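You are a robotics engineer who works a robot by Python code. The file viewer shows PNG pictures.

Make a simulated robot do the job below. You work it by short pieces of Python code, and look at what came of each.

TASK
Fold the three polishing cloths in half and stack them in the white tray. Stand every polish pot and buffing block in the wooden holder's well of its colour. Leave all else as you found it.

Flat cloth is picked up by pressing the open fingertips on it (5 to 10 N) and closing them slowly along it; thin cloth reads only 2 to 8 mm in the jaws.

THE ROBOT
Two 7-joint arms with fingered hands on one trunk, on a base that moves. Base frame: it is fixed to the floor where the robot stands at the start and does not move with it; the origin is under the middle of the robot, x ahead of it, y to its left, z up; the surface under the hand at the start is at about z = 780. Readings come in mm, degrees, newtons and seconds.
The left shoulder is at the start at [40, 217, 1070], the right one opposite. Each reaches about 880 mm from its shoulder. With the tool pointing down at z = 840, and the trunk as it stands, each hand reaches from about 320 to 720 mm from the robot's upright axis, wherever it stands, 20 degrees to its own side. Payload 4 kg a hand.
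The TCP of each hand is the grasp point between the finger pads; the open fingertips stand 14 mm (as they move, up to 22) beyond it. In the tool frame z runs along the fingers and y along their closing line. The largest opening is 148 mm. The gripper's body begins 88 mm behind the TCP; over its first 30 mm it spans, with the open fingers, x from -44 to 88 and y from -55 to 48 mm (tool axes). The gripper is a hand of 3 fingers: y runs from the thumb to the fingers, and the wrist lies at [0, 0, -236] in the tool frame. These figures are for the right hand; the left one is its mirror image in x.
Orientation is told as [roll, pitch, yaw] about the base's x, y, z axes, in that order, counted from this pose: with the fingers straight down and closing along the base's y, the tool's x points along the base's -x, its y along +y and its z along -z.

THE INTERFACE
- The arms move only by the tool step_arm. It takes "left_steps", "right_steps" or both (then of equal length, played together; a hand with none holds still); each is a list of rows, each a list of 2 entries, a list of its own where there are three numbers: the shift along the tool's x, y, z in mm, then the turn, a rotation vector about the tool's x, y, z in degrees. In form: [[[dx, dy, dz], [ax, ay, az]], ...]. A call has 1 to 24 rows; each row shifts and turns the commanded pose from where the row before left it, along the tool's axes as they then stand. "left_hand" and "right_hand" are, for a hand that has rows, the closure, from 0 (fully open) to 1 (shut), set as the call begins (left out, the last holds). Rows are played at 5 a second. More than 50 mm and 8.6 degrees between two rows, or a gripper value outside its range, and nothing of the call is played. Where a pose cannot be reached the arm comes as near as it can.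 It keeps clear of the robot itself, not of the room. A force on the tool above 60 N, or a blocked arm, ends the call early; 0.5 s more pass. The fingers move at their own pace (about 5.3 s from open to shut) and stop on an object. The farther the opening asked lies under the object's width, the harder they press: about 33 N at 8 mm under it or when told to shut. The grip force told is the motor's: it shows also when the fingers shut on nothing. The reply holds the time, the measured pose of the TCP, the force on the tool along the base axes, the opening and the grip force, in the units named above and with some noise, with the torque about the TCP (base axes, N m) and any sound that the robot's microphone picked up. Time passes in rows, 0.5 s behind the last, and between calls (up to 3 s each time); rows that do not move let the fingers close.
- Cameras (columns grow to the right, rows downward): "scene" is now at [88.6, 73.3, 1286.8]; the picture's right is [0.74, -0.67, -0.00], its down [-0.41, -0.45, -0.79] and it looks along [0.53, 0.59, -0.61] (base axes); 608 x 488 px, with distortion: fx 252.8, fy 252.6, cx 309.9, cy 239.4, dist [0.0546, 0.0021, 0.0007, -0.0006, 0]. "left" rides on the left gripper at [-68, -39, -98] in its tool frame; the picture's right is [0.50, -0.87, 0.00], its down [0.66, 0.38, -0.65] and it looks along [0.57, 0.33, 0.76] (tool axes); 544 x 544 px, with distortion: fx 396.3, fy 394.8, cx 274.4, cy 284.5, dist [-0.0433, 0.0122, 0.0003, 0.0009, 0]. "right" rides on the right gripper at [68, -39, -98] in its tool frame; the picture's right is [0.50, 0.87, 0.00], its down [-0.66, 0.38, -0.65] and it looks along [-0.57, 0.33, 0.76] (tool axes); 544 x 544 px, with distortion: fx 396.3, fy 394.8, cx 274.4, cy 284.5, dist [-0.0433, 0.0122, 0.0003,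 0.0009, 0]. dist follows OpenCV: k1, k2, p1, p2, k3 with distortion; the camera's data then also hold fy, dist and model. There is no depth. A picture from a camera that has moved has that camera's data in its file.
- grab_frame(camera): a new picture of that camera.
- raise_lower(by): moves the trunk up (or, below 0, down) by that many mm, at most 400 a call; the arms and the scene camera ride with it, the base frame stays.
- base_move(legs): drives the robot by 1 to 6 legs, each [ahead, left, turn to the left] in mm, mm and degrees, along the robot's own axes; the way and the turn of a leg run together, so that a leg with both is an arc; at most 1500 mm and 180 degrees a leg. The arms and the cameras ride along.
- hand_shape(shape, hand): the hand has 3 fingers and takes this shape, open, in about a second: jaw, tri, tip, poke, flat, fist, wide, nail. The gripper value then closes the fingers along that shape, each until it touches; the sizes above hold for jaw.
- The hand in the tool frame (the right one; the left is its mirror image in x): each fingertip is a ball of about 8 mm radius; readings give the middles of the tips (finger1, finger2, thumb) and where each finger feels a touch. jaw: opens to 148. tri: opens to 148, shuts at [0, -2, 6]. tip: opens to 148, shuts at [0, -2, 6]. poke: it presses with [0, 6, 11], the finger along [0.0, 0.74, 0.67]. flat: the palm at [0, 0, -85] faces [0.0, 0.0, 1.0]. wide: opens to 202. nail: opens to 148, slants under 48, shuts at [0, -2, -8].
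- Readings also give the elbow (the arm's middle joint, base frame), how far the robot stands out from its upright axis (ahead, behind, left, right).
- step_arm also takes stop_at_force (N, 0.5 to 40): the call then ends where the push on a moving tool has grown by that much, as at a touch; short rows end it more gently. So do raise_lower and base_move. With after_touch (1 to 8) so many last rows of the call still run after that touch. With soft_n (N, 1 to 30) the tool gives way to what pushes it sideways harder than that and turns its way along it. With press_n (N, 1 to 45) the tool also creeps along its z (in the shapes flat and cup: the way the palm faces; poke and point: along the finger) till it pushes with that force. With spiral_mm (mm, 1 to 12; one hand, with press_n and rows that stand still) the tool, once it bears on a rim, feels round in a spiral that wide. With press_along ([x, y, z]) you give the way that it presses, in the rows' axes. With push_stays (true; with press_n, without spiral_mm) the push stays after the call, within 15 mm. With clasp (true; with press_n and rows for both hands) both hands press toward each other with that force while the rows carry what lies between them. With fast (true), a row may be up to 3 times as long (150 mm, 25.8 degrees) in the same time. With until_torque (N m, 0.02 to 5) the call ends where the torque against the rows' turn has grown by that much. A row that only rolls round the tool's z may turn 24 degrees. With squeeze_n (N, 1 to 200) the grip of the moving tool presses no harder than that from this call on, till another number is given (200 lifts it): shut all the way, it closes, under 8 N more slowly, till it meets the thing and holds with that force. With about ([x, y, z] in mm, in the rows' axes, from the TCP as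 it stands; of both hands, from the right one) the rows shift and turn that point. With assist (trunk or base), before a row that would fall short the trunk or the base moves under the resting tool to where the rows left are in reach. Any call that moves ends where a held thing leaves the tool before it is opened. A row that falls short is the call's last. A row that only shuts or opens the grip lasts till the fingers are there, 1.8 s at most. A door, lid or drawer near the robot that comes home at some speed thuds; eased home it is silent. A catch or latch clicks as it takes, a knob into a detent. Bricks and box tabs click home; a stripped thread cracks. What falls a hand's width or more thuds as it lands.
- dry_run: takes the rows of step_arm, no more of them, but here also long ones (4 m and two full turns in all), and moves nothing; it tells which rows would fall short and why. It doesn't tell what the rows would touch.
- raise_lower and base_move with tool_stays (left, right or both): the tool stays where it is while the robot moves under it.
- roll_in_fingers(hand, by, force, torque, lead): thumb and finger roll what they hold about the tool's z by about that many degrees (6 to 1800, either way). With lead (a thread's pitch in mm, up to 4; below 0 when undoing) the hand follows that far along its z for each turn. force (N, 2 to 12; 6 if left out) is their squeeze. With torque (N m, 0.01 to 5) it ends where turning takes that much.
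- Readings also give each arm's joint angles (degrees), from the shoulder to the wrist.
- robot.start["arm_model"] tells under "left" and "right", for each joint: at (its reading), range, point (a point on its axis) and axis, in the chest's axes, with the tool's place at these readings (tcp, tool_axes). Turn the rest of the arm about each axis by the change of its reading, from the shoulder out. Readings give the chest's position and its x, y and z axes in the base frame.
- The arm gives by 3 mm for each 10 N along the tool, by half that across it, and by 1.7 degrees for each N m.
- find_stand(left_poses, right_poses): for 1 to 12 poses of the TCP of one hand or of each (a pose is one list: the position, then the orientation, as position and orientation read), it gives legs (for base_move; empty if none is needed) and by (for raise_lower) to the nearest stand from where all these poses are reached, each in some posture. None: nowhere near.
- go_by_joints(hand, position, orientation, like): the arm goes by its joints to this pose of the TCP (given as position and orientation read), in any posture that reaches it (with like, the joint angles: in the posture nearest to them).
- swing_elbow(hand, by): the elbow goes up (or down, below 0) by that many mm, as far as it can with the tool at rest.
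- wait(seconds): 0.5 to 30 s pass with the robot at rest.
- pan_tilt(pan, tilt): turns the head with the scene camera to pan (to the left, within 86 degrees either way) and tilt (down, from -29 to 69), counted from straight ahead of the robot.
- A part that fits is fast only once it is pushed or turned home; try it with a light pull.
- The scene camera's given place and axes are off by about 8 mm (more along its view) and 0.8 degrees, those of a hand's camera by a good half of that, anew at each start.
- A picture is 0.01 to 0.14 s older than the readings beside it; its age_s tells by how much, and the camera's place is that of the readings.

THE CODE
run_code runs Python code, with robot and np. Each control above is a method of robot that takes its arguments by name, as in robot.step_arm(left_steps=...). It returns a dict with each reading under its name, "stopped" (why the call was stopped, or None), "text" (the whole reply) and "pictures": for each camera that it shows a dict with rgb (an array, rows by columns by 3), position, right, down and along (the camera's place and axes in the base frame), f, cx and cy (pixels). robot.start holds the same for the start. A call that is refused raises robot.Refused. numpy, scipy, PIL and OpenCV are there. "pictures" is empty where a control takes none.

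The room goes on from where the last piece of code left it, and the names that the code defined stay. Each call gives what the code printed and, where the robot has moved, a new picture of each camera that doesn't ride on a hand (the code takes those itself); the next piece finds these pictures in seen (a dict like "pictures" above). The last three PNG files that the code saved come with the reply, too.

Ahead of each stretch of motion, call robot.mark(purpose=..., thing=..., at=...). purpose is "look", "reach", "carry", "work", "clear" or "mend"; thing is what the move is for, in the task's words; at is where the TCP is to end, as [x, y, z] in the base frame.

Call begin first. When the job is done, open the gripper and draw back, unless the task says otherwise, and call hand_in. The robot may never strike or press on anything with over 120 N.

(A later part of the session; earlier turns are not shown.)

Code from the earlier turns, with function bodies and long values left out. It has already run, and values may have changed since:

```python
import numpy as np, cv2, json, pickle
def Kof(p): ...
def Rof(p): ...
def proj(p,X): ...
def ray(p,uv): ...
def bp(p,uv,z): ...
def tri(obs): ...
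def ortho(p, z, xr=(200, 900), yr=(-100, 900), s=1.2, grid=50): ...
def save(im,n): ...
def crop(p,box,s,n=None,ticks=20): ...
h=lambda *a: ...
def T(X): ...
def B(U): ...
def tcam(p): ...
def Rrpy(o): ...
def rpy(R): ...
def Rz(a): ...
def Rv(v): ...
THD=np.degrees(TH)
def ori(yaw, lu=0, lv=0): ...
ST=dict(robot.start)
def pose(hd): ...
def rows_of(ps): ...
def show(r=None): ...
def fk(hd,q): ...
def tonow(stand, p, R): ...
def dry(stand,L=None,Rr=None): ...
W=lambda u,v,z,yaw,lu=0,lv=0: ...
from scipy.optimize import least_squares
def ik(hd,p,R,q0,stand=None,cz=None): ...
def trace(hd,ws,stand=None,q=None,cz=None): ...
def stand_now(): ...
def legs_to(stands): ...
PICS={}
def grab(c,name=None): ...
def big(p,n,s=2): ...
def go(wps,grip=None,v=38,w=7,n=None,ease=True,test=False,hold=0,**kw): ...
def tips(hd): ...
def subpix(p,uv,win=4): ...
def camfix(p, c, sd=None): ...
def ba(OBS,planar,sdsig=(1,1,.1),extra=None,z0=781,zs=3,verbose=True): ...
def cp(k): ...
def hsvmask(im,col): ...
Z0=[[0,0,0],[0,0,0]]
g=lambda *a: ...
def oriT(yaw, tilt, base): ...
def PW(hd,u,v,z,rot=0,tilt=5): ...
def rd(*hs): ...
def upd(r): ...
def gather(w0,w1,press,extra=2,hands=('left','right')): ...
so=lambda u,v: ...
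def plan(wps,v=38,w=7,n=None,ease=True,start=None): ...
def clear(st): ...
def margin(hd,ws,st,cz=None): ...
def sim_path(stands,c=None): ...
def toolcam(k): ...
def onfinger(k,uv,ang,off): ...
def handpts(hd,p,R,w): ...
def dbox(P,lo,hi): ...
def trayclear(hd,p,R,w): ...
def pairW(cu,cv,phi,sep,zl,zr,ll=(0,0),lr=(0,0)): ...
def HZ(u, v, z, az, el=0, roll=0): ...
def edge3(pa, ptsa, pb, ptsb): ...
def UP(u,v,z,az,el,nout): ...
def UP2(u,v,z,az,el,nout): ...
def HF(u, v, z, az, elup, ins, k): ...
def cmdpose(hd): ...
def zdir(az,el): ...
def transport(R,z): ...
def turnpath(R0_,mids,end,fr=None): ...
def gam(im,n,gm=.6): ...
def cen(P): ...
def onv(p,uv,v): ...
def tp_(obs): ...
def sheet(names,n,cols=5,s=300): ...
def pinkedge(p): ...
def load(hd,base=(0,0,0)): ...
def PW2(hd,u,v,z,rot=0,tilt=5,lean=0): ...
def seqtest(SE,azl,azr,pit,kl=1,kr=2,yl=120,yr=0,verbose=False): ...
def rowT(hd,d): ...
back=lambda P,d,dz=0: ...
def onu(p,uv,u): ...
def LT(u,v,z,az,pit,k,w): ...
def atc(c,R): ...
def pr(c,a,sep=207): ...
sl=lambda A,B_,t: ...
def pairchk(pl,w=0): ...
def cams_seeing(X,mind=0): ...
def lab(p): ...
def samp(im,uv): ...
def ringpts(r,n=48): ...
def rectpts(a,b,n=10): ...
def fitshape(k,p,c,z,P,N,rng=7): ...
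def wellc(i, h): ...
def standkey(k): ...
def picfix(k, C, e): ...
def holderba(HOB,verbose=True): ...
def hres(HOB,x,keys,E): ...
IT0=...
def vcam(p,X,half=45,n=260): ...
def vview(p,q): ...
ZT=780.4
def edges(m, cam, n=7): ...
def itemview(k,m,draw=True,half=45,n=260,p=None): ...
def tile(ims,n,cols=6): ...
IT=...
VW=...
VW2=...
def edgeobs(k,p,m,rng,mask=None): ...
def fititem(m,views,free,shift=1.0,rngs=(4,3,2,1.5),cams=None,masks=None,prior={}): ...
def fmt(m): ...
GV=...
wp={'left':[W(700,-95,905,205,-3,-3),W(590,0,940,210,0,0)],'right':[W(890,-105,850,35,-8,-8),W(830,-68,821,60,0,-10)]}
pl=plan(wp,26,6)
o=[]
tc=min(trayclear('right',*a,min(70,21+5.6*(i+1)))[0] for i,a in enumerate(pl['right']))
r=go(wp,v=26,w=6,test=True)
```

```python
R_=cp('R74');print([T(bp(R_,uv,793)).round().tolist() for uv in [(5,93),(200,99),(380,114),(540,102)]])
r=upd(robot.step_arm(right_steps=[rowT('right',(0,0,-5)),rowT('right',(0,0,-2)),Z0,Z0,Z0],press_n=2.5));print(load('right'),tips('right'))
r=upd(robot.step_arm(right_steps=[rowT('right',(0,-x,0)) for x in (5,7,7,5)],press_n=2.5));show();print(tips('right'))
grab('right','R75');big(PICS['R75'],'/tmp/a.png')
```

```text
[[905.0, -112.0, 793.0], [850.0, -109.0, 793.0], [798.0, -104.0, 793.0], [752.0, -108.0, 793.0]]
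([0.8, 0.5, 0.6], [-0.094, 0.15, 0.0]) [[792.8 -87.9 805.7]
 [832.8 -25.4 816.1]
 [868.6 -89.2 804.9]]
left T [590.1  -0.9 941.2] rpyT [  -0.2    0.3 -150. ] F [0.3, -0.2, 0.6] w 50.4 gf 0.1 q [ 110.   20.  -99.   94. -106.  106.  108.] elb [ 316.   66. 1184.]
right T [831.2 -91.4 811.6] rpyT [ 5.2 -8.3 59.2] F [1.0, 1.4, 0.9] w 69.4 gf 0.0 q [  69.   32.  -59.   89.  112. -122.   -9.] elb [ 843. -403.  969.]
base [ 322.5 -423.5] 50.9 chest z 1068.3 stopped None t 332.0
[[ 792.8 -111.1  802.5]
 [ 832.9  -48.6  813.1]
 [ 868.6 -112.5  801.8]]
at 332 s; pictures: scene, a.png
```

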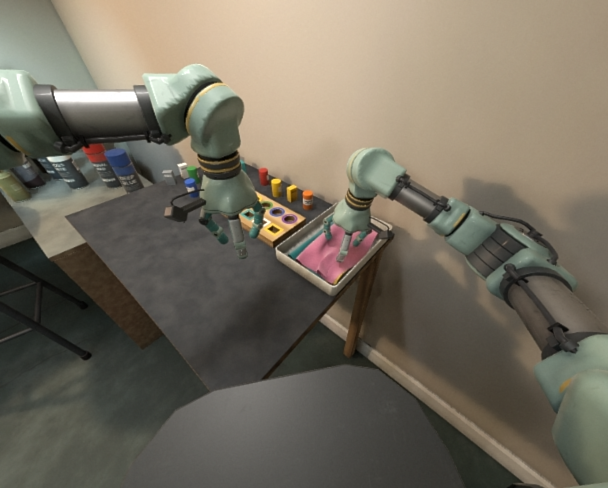

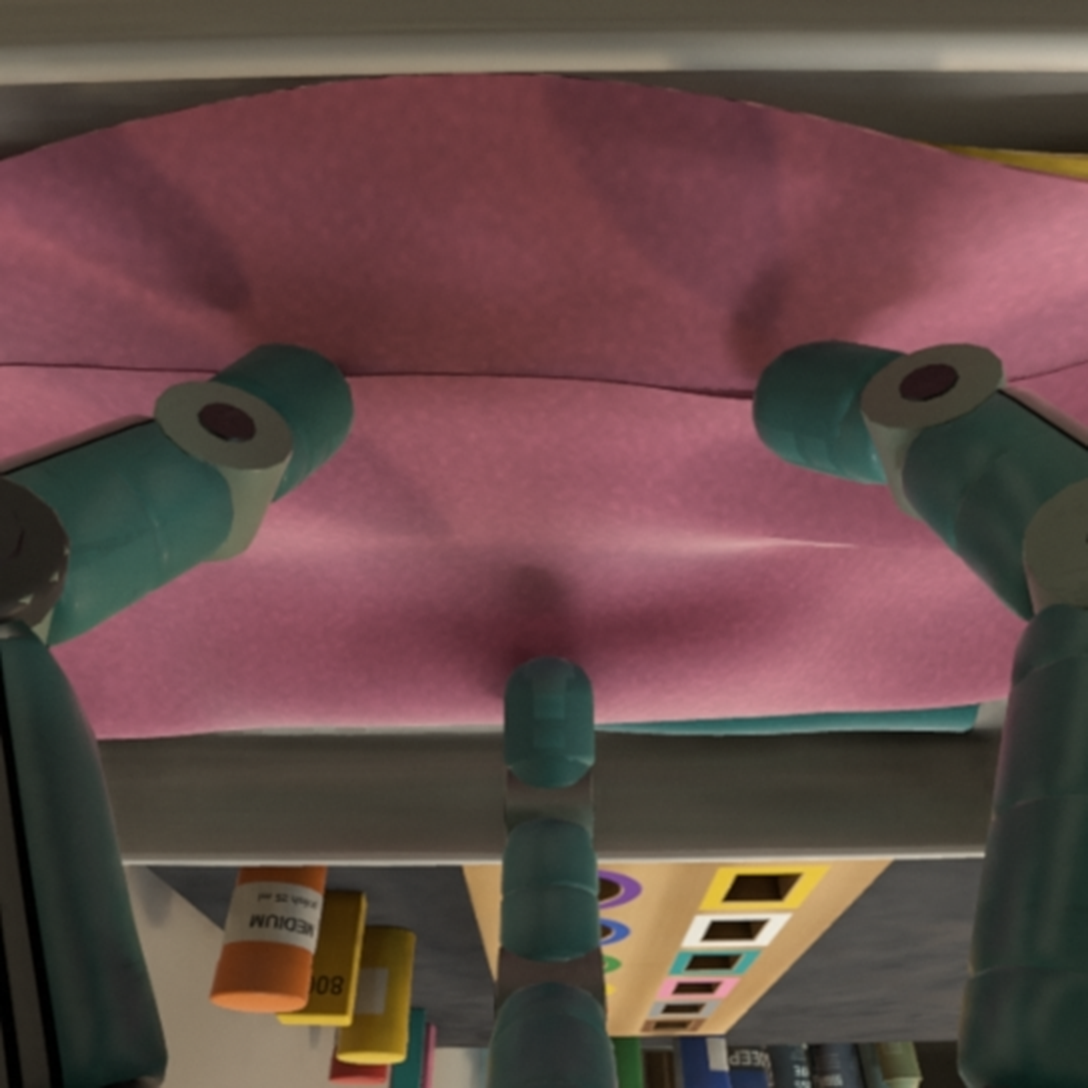

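```python
R4_,R5_=cp('R74'),cp('R75')
edge3(R5_,[(5,182),(200,187),(300,190),(370,197),(540,183)],R4_,[(0,93),(100,98),(200,99),(290,103),(380,114),(460,111),(543,102)])
for z in (783,788): print([T(bp(R5_,uv,z)).round().tolist() for uv in [(2,79),(130,46),(230,36),(380,52),(540,88)]])
edge3(R5_,[(200,187),(370,197)],cp('L73'),[(339,270),(330,345),(318,425)])
```

```text
[ 909.1 -112.4  793.5] [3.1, 3.1]
[ 853.5 -107.6  790.5] [0.1, 0.1]
[ 821.6 -105.1  789.2] [0.0, 0.0]
[ 798.5 -102.4  789.5] [0.1, 0.1]
[ 743.7 -105.1  785.7] [2.4, 2.4]
[[904.0, -139.0, 783.0], [867.0, -147.0, 783.0], [841.0, -149.0, 783.0], [802.0, -145.0, 783.0], [755.0, -136.0, 783.0]]
[[901.0, -141.0, 788.0], [865.0, -148.0, 788.0], [841.0, -150.0, 788.0], [804.0, -146.0, 788.0], [759.0, -138.0, 788.0]]
[ 853.4 -108.   791.1] [0.0, 0.0]
[ 799.3 -104.7  792.4] [0.0, 0.0]
at 332 s; pictures: none, as the robot has not moved
```

```python
robot.mark(purpose='mend',thing='pink polishing cloth',at=B([830,-94,806]).round().tolist())
go({'right':[W(830,-78,815,60,0,-10),W(830,-64,807.5,60,0,-10)]},v=12)
for i in range(2):
    r=upd(robot.step_arm(right_steps=[Z0]*3,press_n=3.0));print(load('right'),tips('right')[:,2])
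    if ST['right_contact_force'][2]>2.0: break
if ST['right_contact_force'][2]>1.8:
    r=upd(robot.step_arm(right_steps=[rowT('right',(0,-x,0)) for x in (5,7,7,7,4)],press_n=3.0));show();print(tips('right'))
grab('right','R76');big(PICS['R76'],'/tmp/a.png')
```

```text
["right joints allow a turn about the tool's z of: [190.0, -170.0]"]
([1.0, -0.3, 1.9], [-0.06, 0.234, 0.01]) [797.1 808.2 796.9]
([1.3, 0.3, 2.3], [-0.145, 0.268, 0.01]) [797.3 807.6 796.4]
left T [589.6  -0.7 941.2] rpyT [  -0.2    0.3 -149.9] F [0.3, -0.2, 0.6] w 50.4 gf 0.0 q [ 110.   20.  -99.   93. -106.  106.  108.] elb [ 316.   66. 1183.]
right T [829.3 -92.5 805.3] rpyT [ 5.  -8.8 59.8] F [-0.2, 2.4, 5.9] w 69.7 gf 0.0 q [  68.   33.  -59.   90.  110. -121.  -10.] elb [ 843. -406.  965.]
base [ 322.5 -423.5] 50.9 chest z 1068.4 stopped None t 336.7
[[ 791.8 -111.7  795.1]
 [ 830.5  -49.8  807. ]
 [ 866.9 -113.2  795.7]]
at 337 s; pictures: scene, a.png
```

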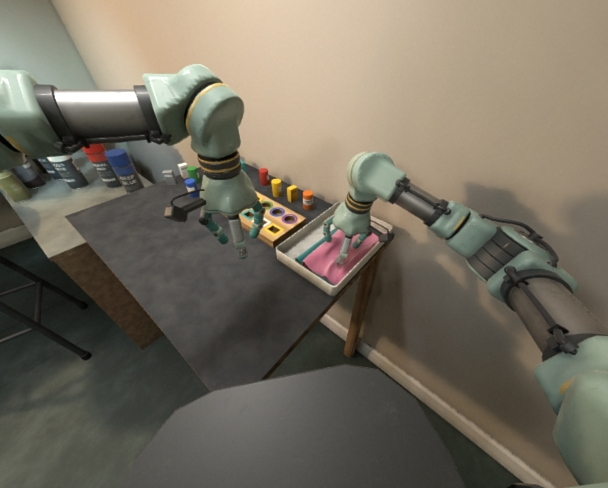

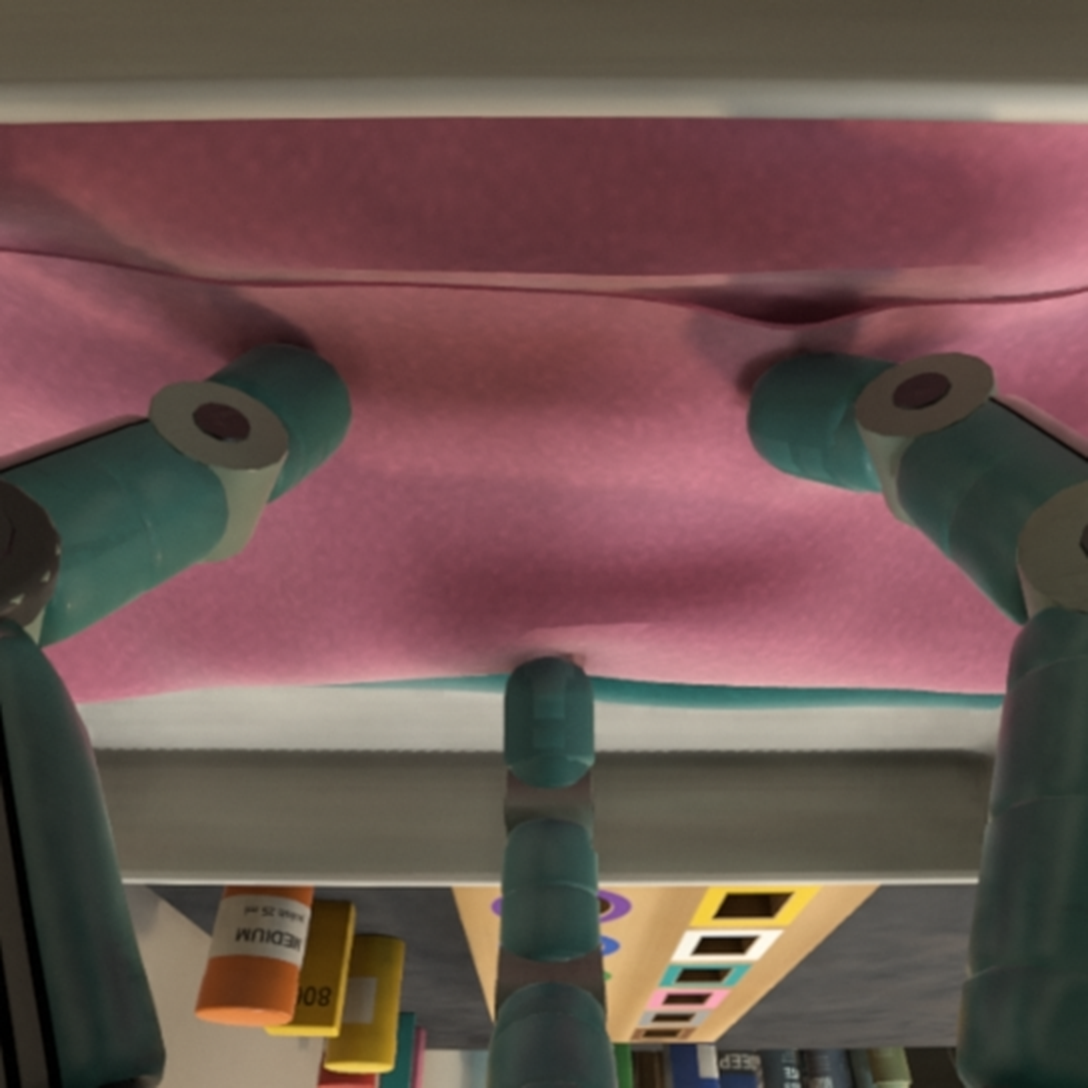

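```python
robot.mark(purpose='mend',thing='pink polishing cloth',at=B([830,-62,806]).round().tolist())
r=upd(robot.step_arm(right_steps=[rowT('right',(0,x,0)) for x in (5,7,8,7,4)],press_n=3.0));show();print(tips('right'))
grab('right','R77');big(PICS['R77'],'/tmp/a.png');grab('scene','S77');gam(crop(PICS['S77'],(260,190,410,310),6,ticks=10),'/tmp/b.png',.8)
```

```text
left T [589.9  -0.8 941. ] rpyT [  -0.2    0.3 -150. ] F [0.2, 0.0, 0.3] w 50.4 gf 0.1 q [ 110.   20.  -99.   94. -106.  106.  108.] elb [ 316.   66. 1184.]
right T [829.5 -63.4 807.5] rpyT [ 5.  -8.7 59.8] F [1.0, -0.5, 1.2] w 64.1 gf 0.0 q [  70.   28.  -59.   83.  109. -120.  -12.] elb [ 832. -378.  970.]
base [ 322.5 -423.5] 50.9 chest z 1068.3 stopped None t 338.4
[[795.6 -80.7 798.4]
 [829.6 -25.5 809.8]
 [865.4 -82.9 798. ]]
at 339 s; pictures: scene, a.png, b.png
```

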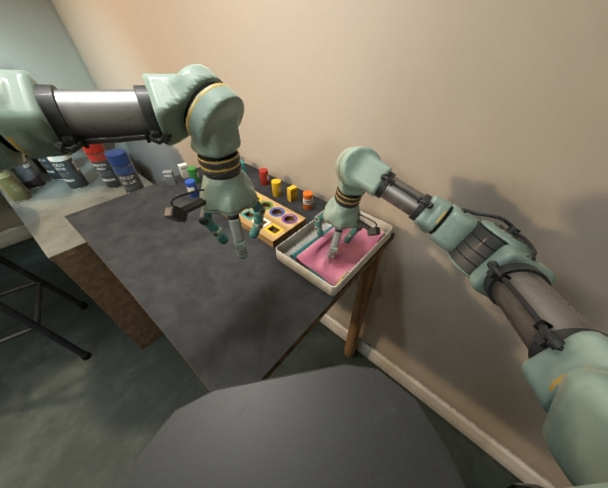

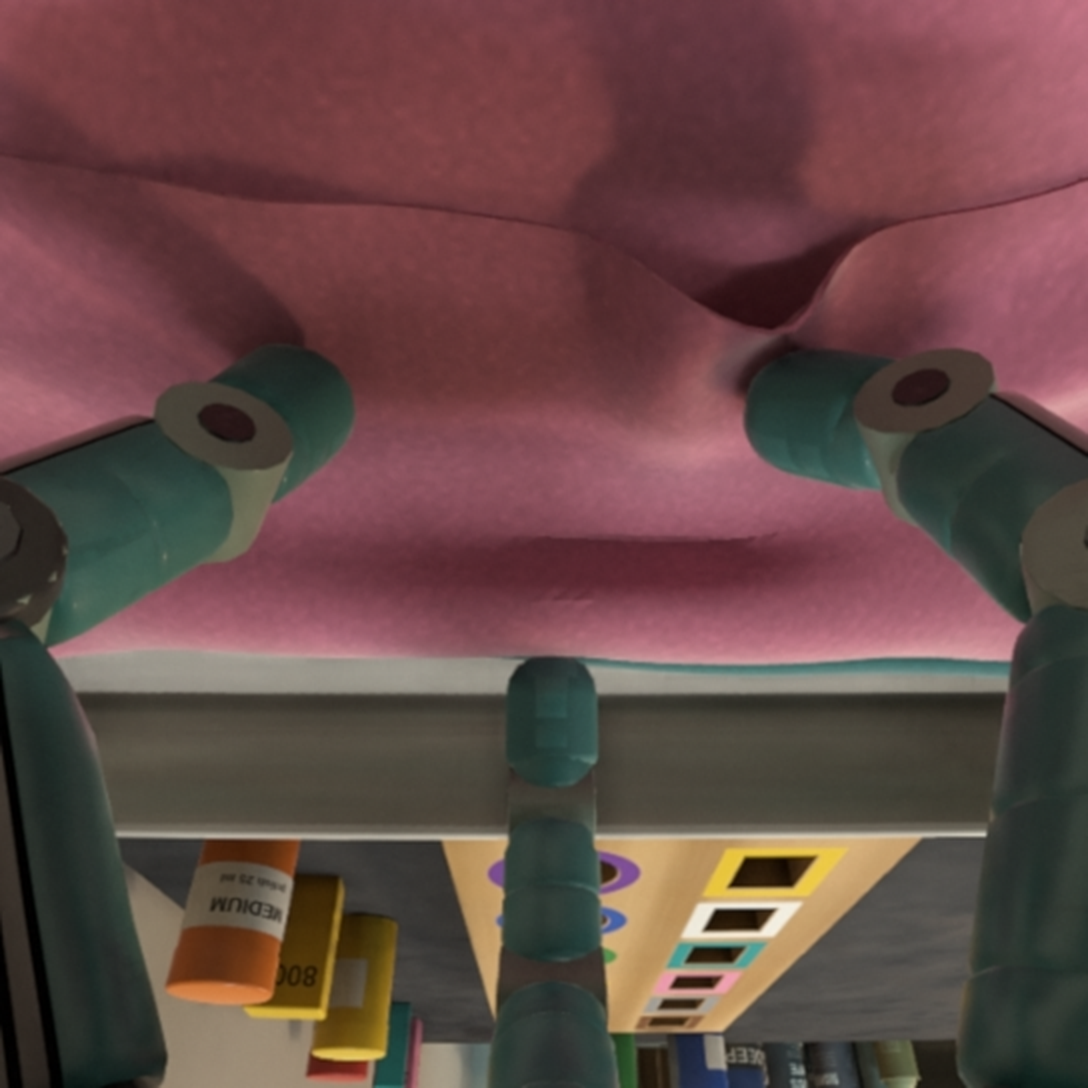

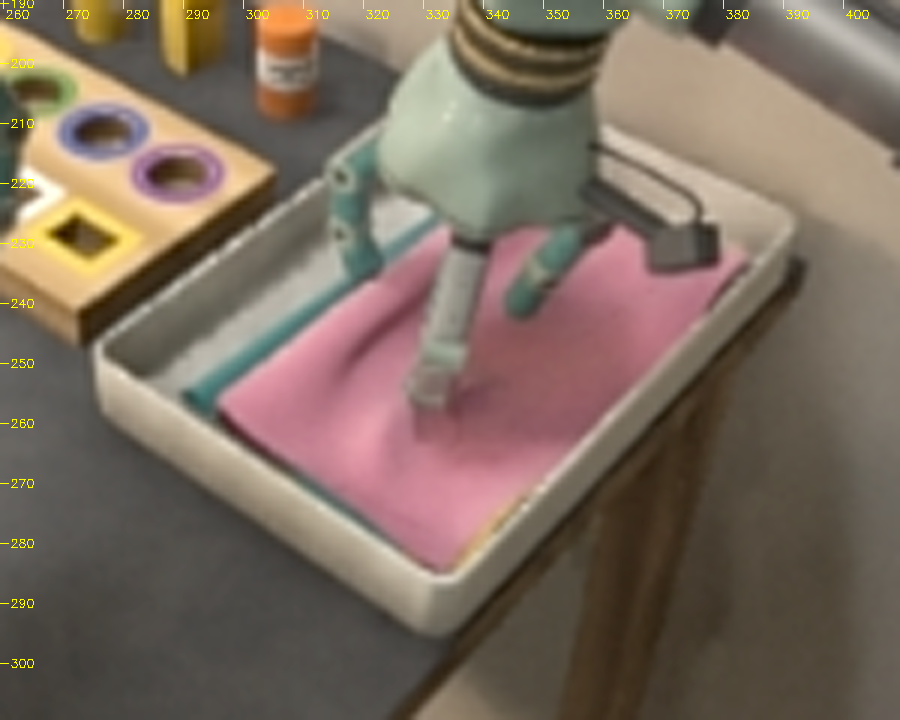

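```python
robot.mark(purpose='clear',thing='pink polishing cloth',at=B([830,-130,935]).round().tolist())
go({'right':[W(830,-68,845,60,0,-8),W(828,-125,935,60,0,0)]},v=28);show()
grab('right','R78');big(PICS['R78'],'/tmp/a.png');grab('scene','S78');gam(crop(PICS['S78'],(260,190,410,310),6,ticks=10),'/tmp/b.png',.8)
im=ortho(tcam(cp('R78')),791,(690,1000),(-180,40),3.4,grid=20);gam(im,'/tmp/c.png',.75)
```

```text
["right joints allow a turn about the tool's z of: [210.0, -190.0]"]
left T [590.1  -0.6 940.8] rpyT [  -0.2    0.3 -150. ] F [0.3, 0.1, 0.4] w 50.4 gf 0.1 q [ 110.   20.  -99.   94. -106.  106.  108.] elb [ 316.   66. 1183.]
right T [ 827.8 -124.9  933.9] rpyT [-0.  -0.1 60.2] F [-0.2, 0.5, 0.4] w 69.7 gf 0.0 q [  93.   34.  -75.   86.  141. -135.    3.] elb [ 854. -395. 1094.]
base [ 322.5 -423.5] 50.9 chest z 1068.3 stopped None t 340.7
at 341 s; pictures: scene, a.png, b.png, c.png
```

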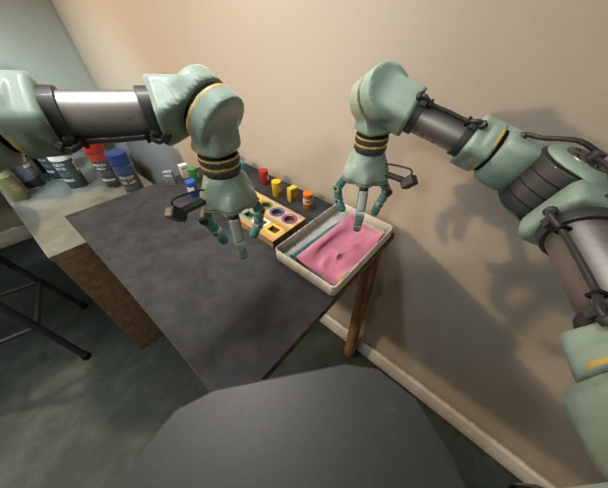

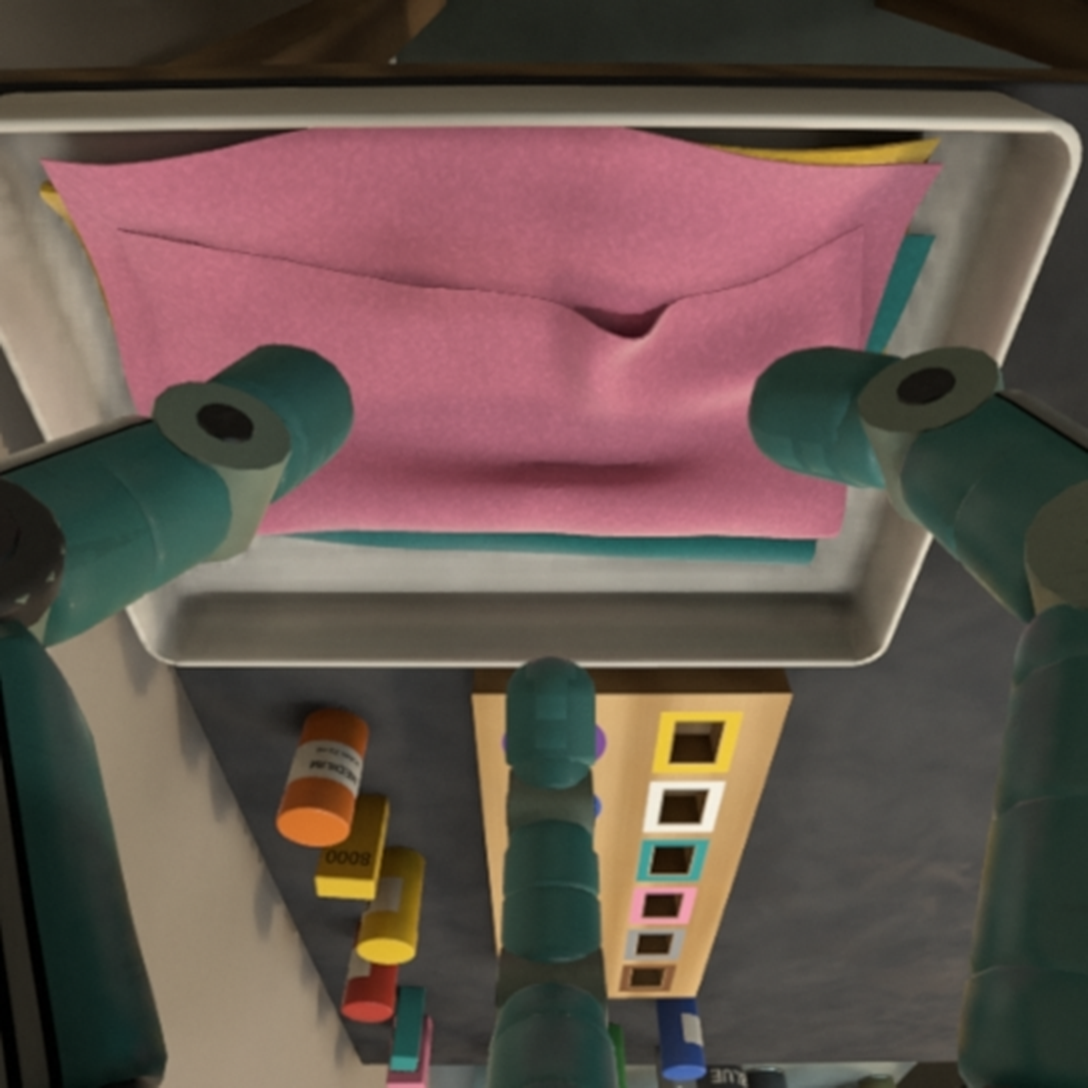

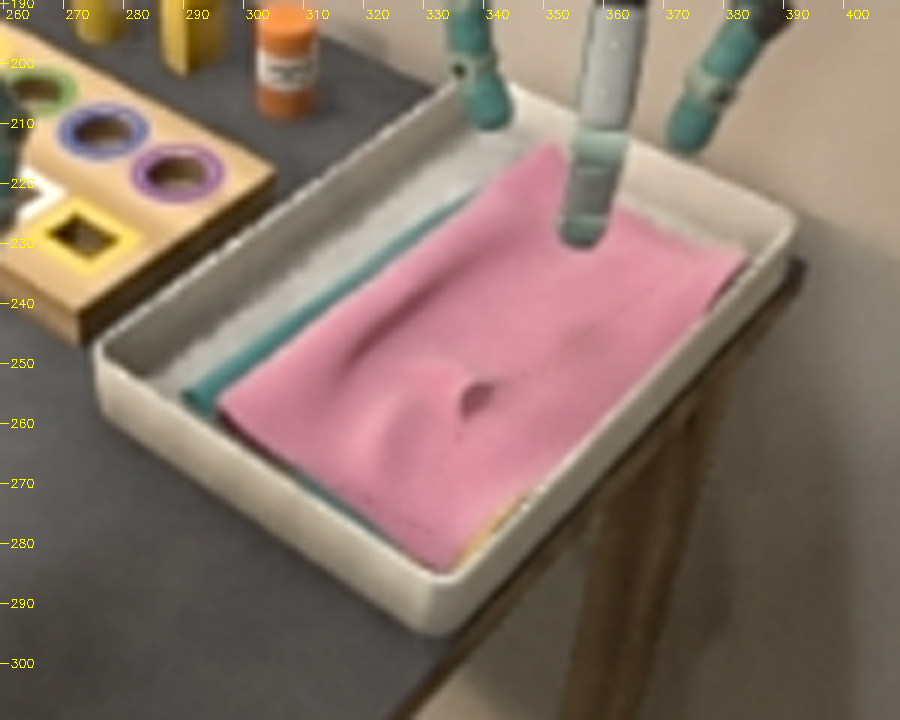

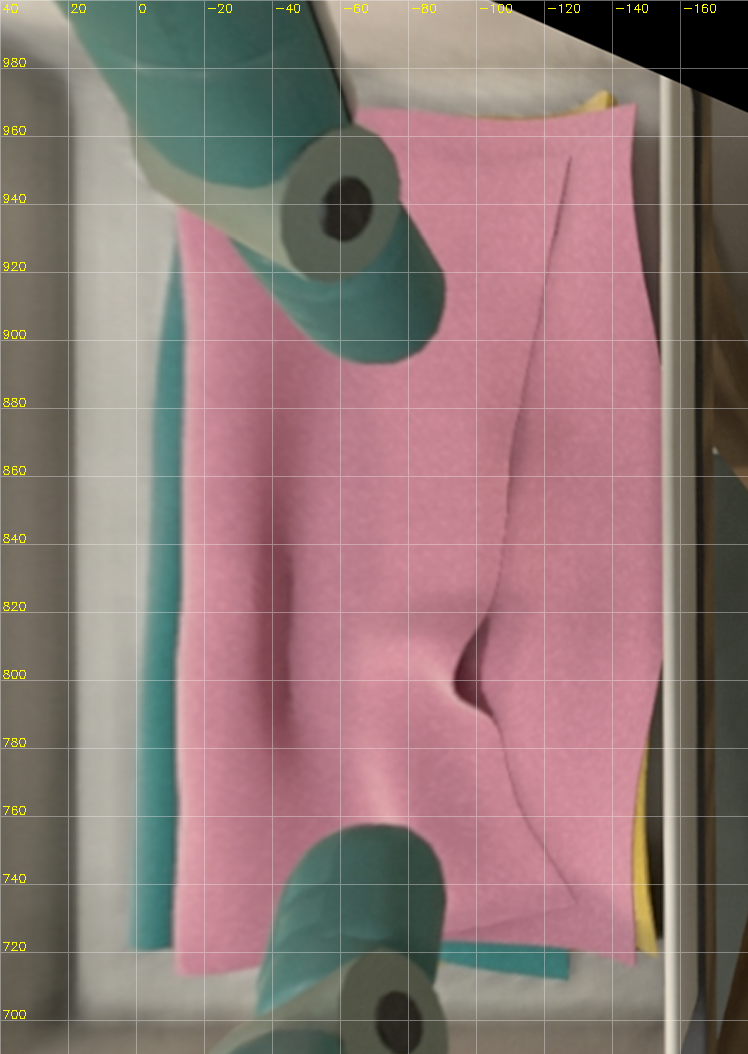

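```python
robot.mark(purpose='mend',thing='pink polishing cloth',at=B([836,-88,808]).round().tolist())
go({'right':[W(835,-58,850,60,0,-8),W(836,-46,814,60,0,-10)]},v=28,hold=2);F0=np.array(ST['right_mean force']);print(F0,tips('right'))
grab('right','R79')
go({'right':[W(836,-46,808.3,60,0,-10)]},n=1,hold=3,ease=False);print(np.array(ST['right_mean force'])-F0,tips('right'),pose('right')[0][2])
grab('right','R80')
gam(np.vstack([PICS['R79']['rgb'][:380],PICS['R80']['rgb'][:380]]).repeat(2,0).repeat(2,1),'/tmp/a.png',.8)
```

```text
["right joints allow a turn about the tool's z of: [200.0, -170.0]"]
[1.2 0.4 0.7] [[800.4 -66.1 805. ]
 [835.5  -3.3 816. ]
 [873.5 -66.2 805.9]]
["right joints allow a turn about the tool's z of: [200.0, -160.0]"]
[0.1 0.2 0.1] [[800.2 -65.1 798.9]
 [835.2  -2.2 809.9]
 [873.3 -65.  799.8]] 808.6
at 344 s; pictures: scene, a.png
```

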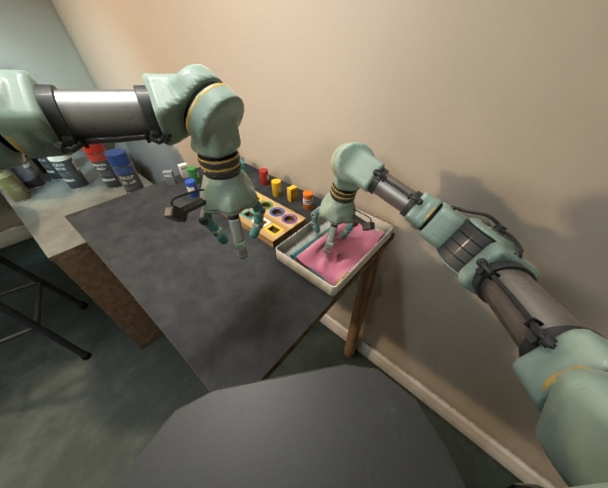

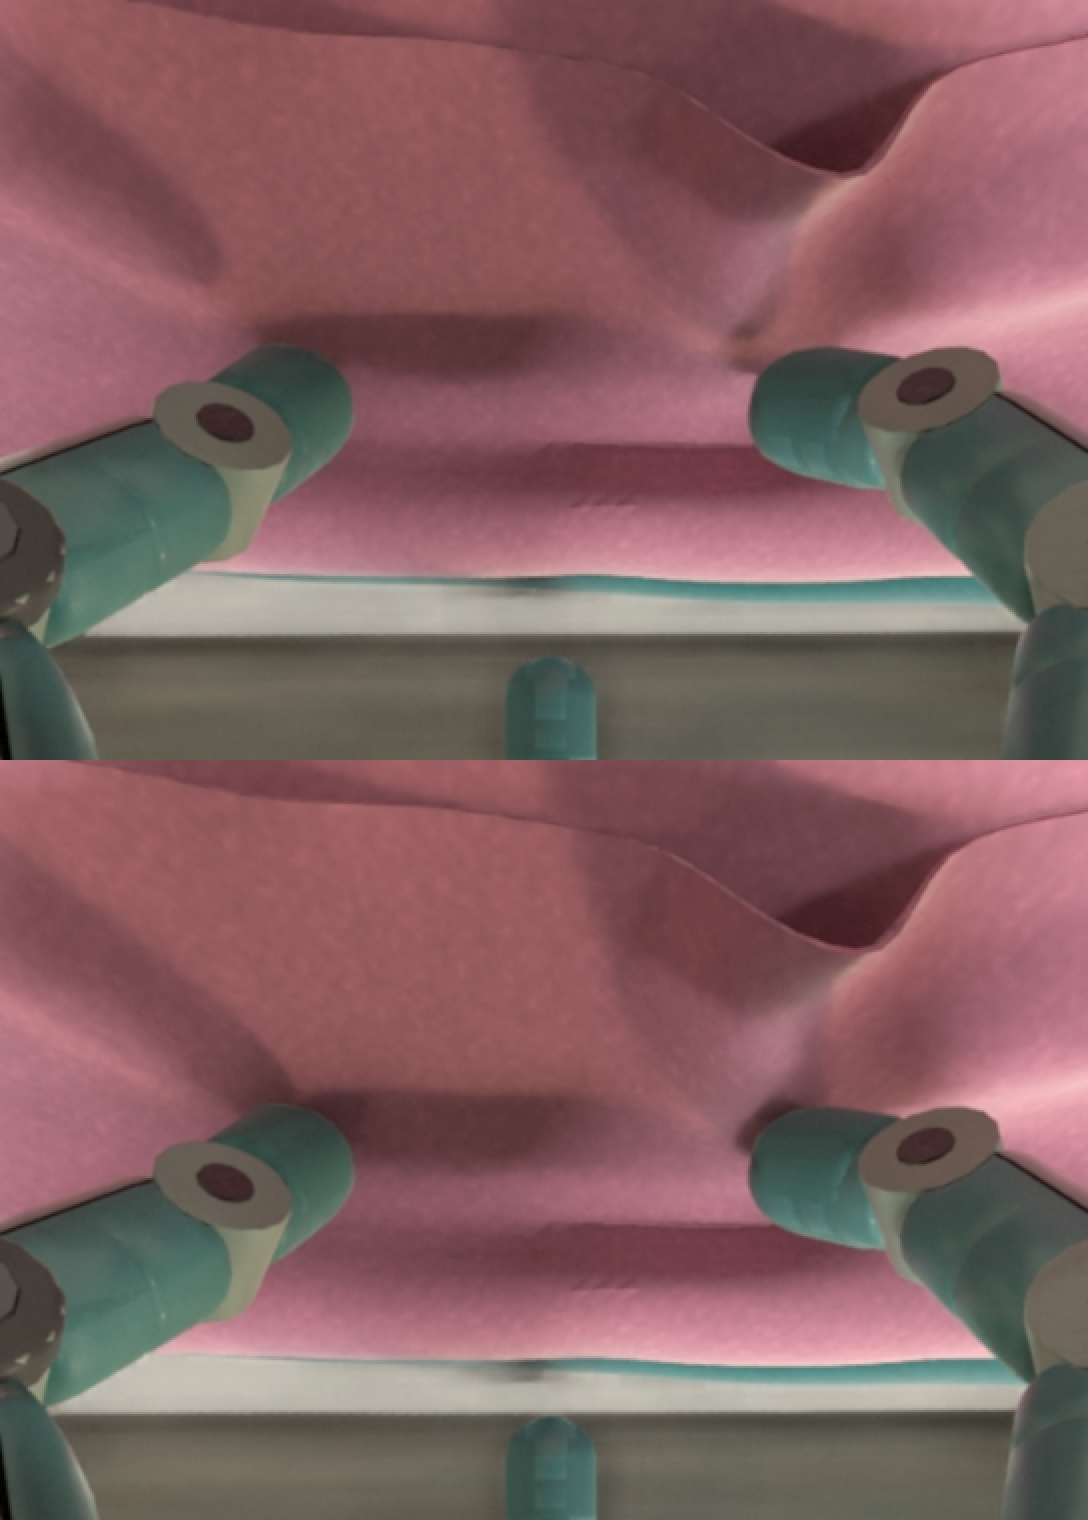

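```python
def tr_ortho(k,z=790): return ortho(tcam(cp(k)),z,(740,920),(-165,25),3,grid=20)
r=upd(robot.step_arm(right_steps=[rowT('right',(0,-4,-.5)),rowT('right',(0,-6,0)),rowT('right',(0,-6,0)),Z0,Z0]));print(np.array(ST['right_mean force'])-F0,tips('right'),pose('right')[0][2])
grab('right','R81')
gam(np.hstack([tr_ortho(k) for k in ('R78','R80','R81')]),'/tmp/a.png',.8)
```

```text
[-0.5  0.1  0.4] [[800.  -81.3 797.6]
 [835.  -18.4 808.6]
 [873.1 -81.2 798.5]] 807.3
at 345 s; pictures: scene, a.png
```

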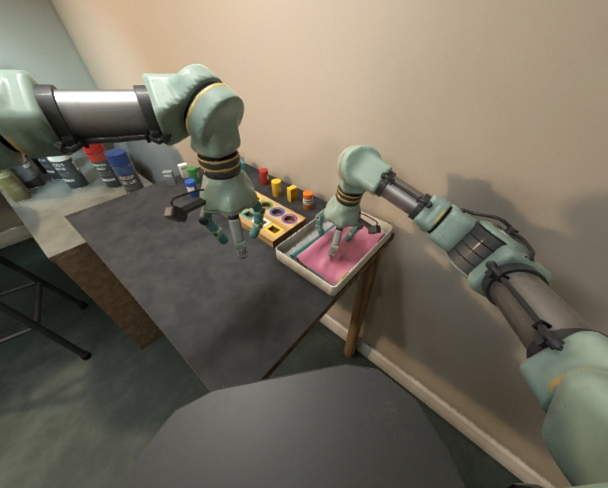

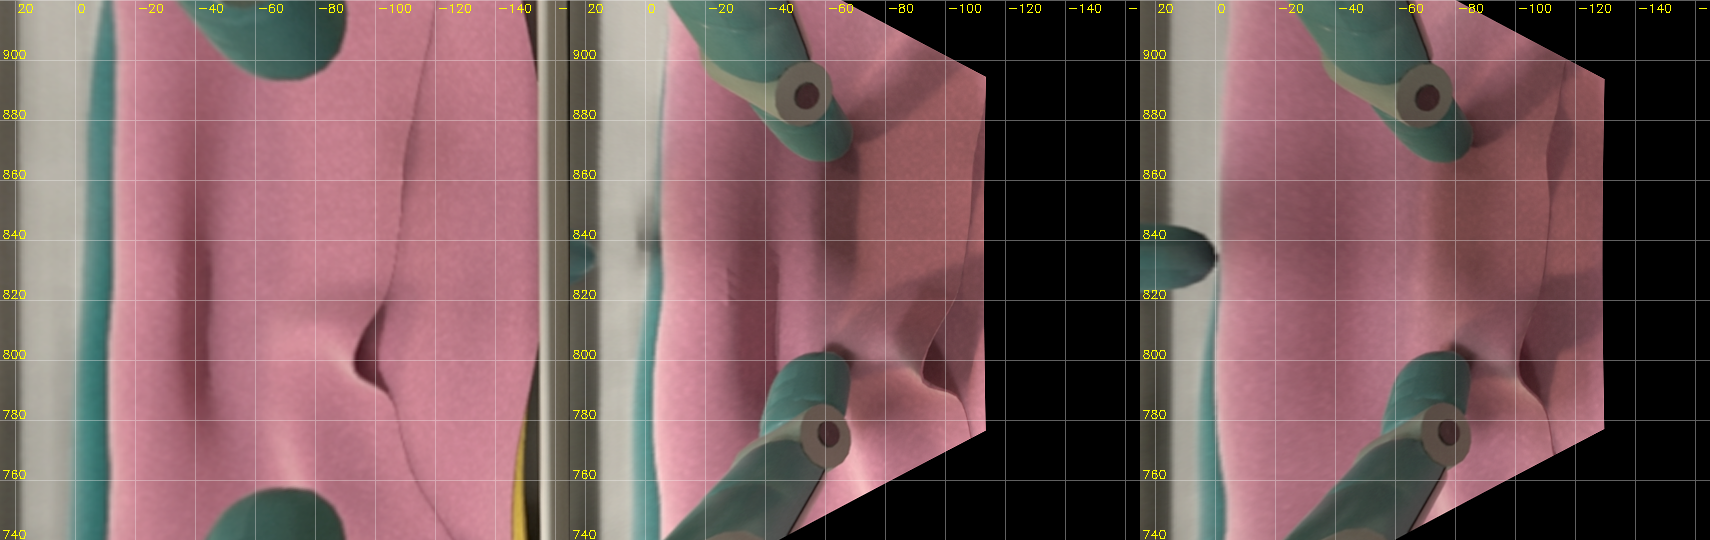

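```python
show(); print(tips('right'))
p,R=pose('right')
for dv in (0,-18,-30): print(dv,trayclear('right',p+Rz(THD)@np.array([0,dv,0]),R,70))
robot.mark(purpose='work',thing='pink polishing cloth',at=B([836,-80,807]).tolist())
r=upd(robot.step_arm(right_steps=[rowT('right',(0,-6,-0.1))]*3+[[[0,0,0],[0,0,0]]]*2))
show(); print(tips('right'),load('right'))
grab('right',82)
save(np.hstack([tr_ortho(81),tr_ortho(82)]),'a.png'); save(PICS[82]['rgb'],'b.png')
```

```text
left T [589.9  -0.7 941. ] rpyT [  -0.2    0.3 -150. ] F [0.1, -0.2, 0.3] w 50.4 gf 0.0 q [ 110.   20.  -99.   94. -106.  106.  108.] elb [ 316.   66. 1183.]
right T [835.9 -61.5 807.3] rpyT [ 5.1 -8.6 59.5] F [1.1, 0.7, 0.9] w 69.7 gf 0.0 q [  70.   28.  -58.   81.  108. -121.  -13.] elb [ 830. -375.  968.]
base [ 322.5 -423.5] 50.9 chest z 1068.2 stopped None t 344.9
[[800.  -81.3 797.6]
 [835.  -18.4 808.6]
 [873.1 -81.2 798.5]]
0 (np.float64(29.2), np.float64(102.2), np.float64(789.3))
-18 (np.float64(41.4), np.float64(102.2), np.float64(789.3))
-30 (np.float64(30.2), np.float64(102.2), np.float64(789.3))
left T [590.   -0.7 940.9] rpyT [  -0.2    0.3 -150. ] F [0.2, -0.2, 0.4] w 50.4 gf 0.1 q [ 110.   20.  -99.   94. -106.  106.  108.] elb [ 316.   66. 1183.]
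right T [836.1 -79.6 807.2] rpyT [ 5.1 -8.6 59.5] F [1.5, 0.6, 1.0] w 69.7 gf 0.1 q [  69.   31.  -58.   86.  110. -121.  -11.] elb [ 838. -393.  967.]
base [ 322.5 -423.5] 50.9 chest z 1068.2 stopped None t 346.4
[[800.3 -99.3 797.5]
 [835.3 -36.4 808.5]
 [873.4 -99.2 798.4]] ([1.6, 0.2, 1.0], [-0.091, 0.274, 0.03])
Traceback (most recent call last):
  File "code155", line 8, in <module>
    save(np.hstack([tr_ortho(81),tr_ortho(82)]),'a.png'); save(PICS[82]['rgb'],'b.png')
                    ~~~~~~~~^^^^
  File "code153", line 1, in tr_ortho
    def tr_ortho(k,z=790): return ortho(tcam(cp(k)),z,(740,920),(-165,25),3,grid=20)
                                             ~~^^^
  File "code11", line 3, in cp
    def cp(k): return camfix(PICS[k],CAL[k[0]])
                             ~~~~^^^
KeyError: 81
at 346 s; pictures: scene
```

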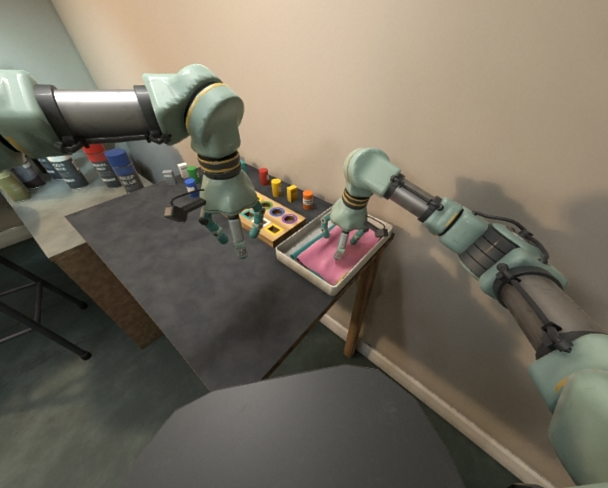

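```python
print(list(PICS.keys())[-8:])
PICS['r82']=PICS.pop(82)
ks=[k for k in PICS if k.startswith('r')][-2:]
save(np.hstack([tr_ortho(k) for k in ks]),'a.png'); save(PICS['r82']['rgb'],'b.png')
```

```text
['R77', 'S77', 'R78', 'S78', 'R79', 'R80', 'R81', 82]
Traceback (most recent call last):
  File "code156", line 4, in <module>
    save(np.hstack([tr_ortho(k) for k in ks]),'a.png'); save(PICS['r82']['rgb'],'b.png')
                    ~~~~~~~~^^^
  File "code153", line 1, in tr_ortho
    def tr_ortho(k,z=790): return ortho(tcam(cp(k)),z,(740,920),(-165,25),3,grid=20)
                                             ~~^^^
  File "code11", line 3, in cp
    def cp(k): return camfix(PICS[k],CAL[k[0]])
                                     ~~~^^^^^^
KeyError: 'r'
at 346 s; pictures: none, as the robot has not moved
```

```python
PICS['R82']=PICS.pop('r82')
save(np.hstack([tr_ortho(k) for k in ('R81','R82')]),'a.png'); save(PICS['R82']['rgb'],'b.png')
```

```text
at 346 s; pictures: a.png, b.png
```

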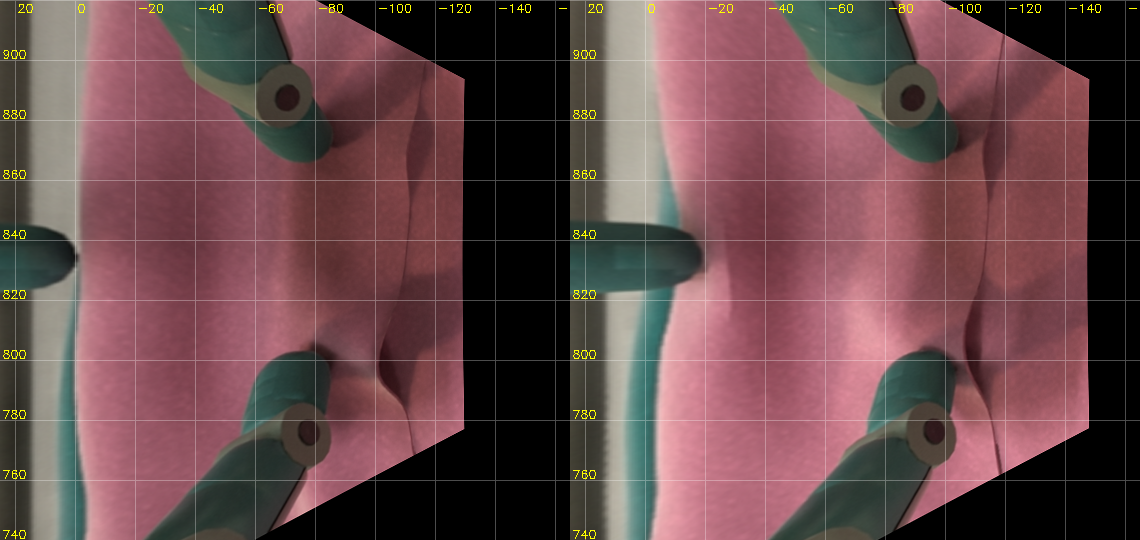

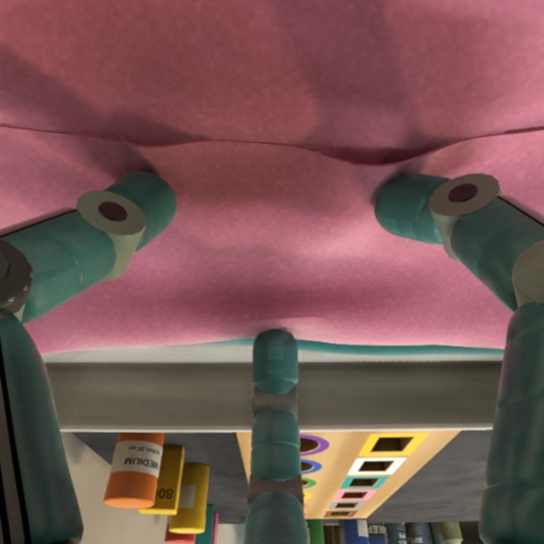

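```python
robot.mark(purpose='work',thing='pink polishing cloth',at=B([836,-89,806.4]).tolist())
r=upd(robot.step_arm(right_steps=[rowT('right',(0,-1,-0.8))]+[rowT('right',(0,-4,0))]*2+[[[0,0,0],[0,0,0]]]*2))
show(); print(tips('right'),load('right'))
grab('right','R83')
save(np.hstack([tr_ortho(k) for k in ('R82','R83')]),'a.png'); save(PICS['R83']['rgb'],'b.png')
```

```text
left T [590.   -0.7 940.9] rpyT [  -0.2    0.3 -150. ] F [0.1, -0.3, 0.5] w 50.4 gf 0.0 q [ 110.   20.  -99.   94. -106.  106.  108.] elb [ 316.   66. 1183.]
right T [836.5 -88.7 806.8] rpyT [ 5.1 -8.6 59.5] F [0.8, 0.3, 1.0] w 69.7 gf 0.0 q [  69.   32.  -59.   88.  110. -121.  -11.] elb [ 842. -402.  967.]
base [ 322.5 -423.5] 50.9 chest z 1068.2 stopped None t 347.5
[[ 800.7 -108.5  797.1]
 [ 835.7  -45.5  808.1]
 [ 873.8 -108.4  798. ]] ([0.9, 0.1, 1.0], [-0.013, 0.18, 0.02])
at 347 s; pictures: scene, a.png, b.png
```

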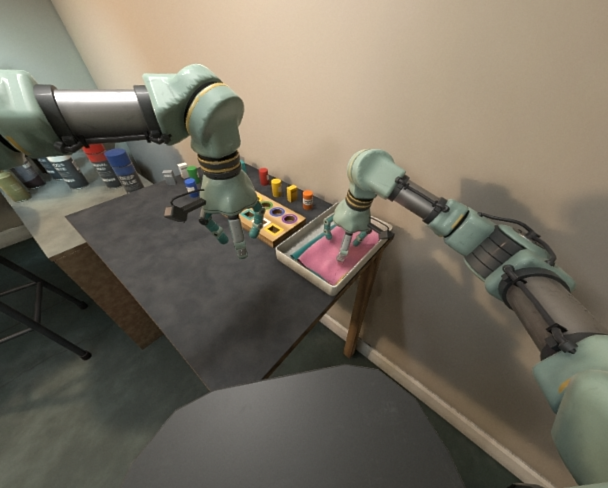

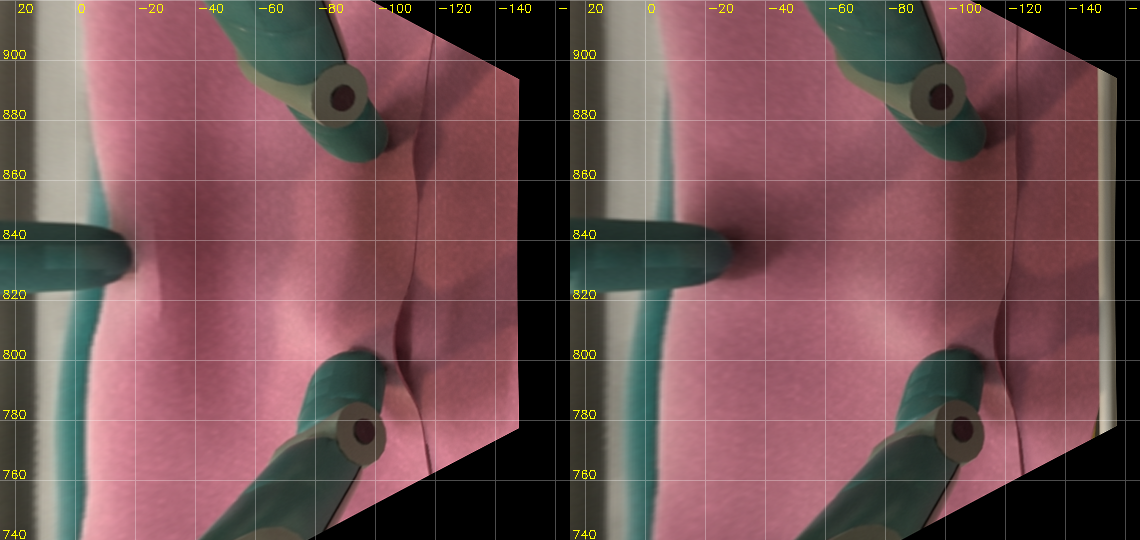

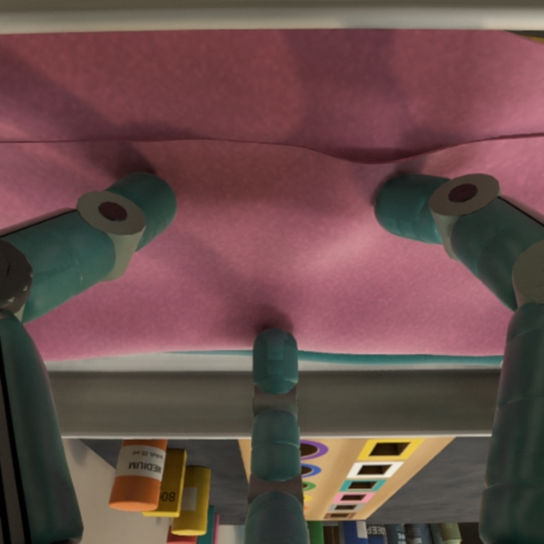

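```python
p,R=pose('right')
print(trayclear('right',p+Rz(THD)@np.array([0,-12,0]),R,70),trayclear('right',p+Rz(THD)@np.array([0,-20,0]),R,70))
robot.mark(purpose='work',thing='pink polishing cloth',at=B([836,-101,806.6]).tolist())
r=upd(robot.step_arm(right_steps=[rowT('right',(0,-4,-0.1))]*3+[[[0,0,0],[0,0,0]]]*2))
show(); print(tips('right'),load('right'))
grab('right','R84')
save(np.hstack([tr_ortho(k) for k in ('R83','R84')]),'a.png'); save(PICS['R84']['rgb'],'b.png')
```

```text
(np.float64(21.5), np.float64(101.5), np.float64(788.8)) (np.float64(14.0), np.float64(101.5), np.float64(788.8))
left T [590.   -0.7 940.9] rpyT [  -0.2    0.3 -150. ] F [0.3, -0.4, 0.5] w 50.4 gf 0.0 q [ 110.   20.  -99.   94. -106.  106.  108.] elb [ 316.   66. 1183.]
right T [ 836.3 -100.4  806.1] rpyT [ 5.1 -8.6 59.5] F [0.9, 0.8, 1.0] w 69.7 gf 0.1 q [  68.   34.  -59.   90.  111. -121.  -10.] elb [ 846. -414.  966.]
base [ 322.5 -423.5] 50.9 chest z 1068.2 stopped None t 348.6
[[ 797.7 -120.6  796.7]
 [ 835.4  -57.3  807.4]
 [ 873.6 -120.1  797.3]] ([1.1, 0.5, 1.0], [-0.038, 0.166, 0.03])
at 349 s; pictures: scene, a.png, b.png
```

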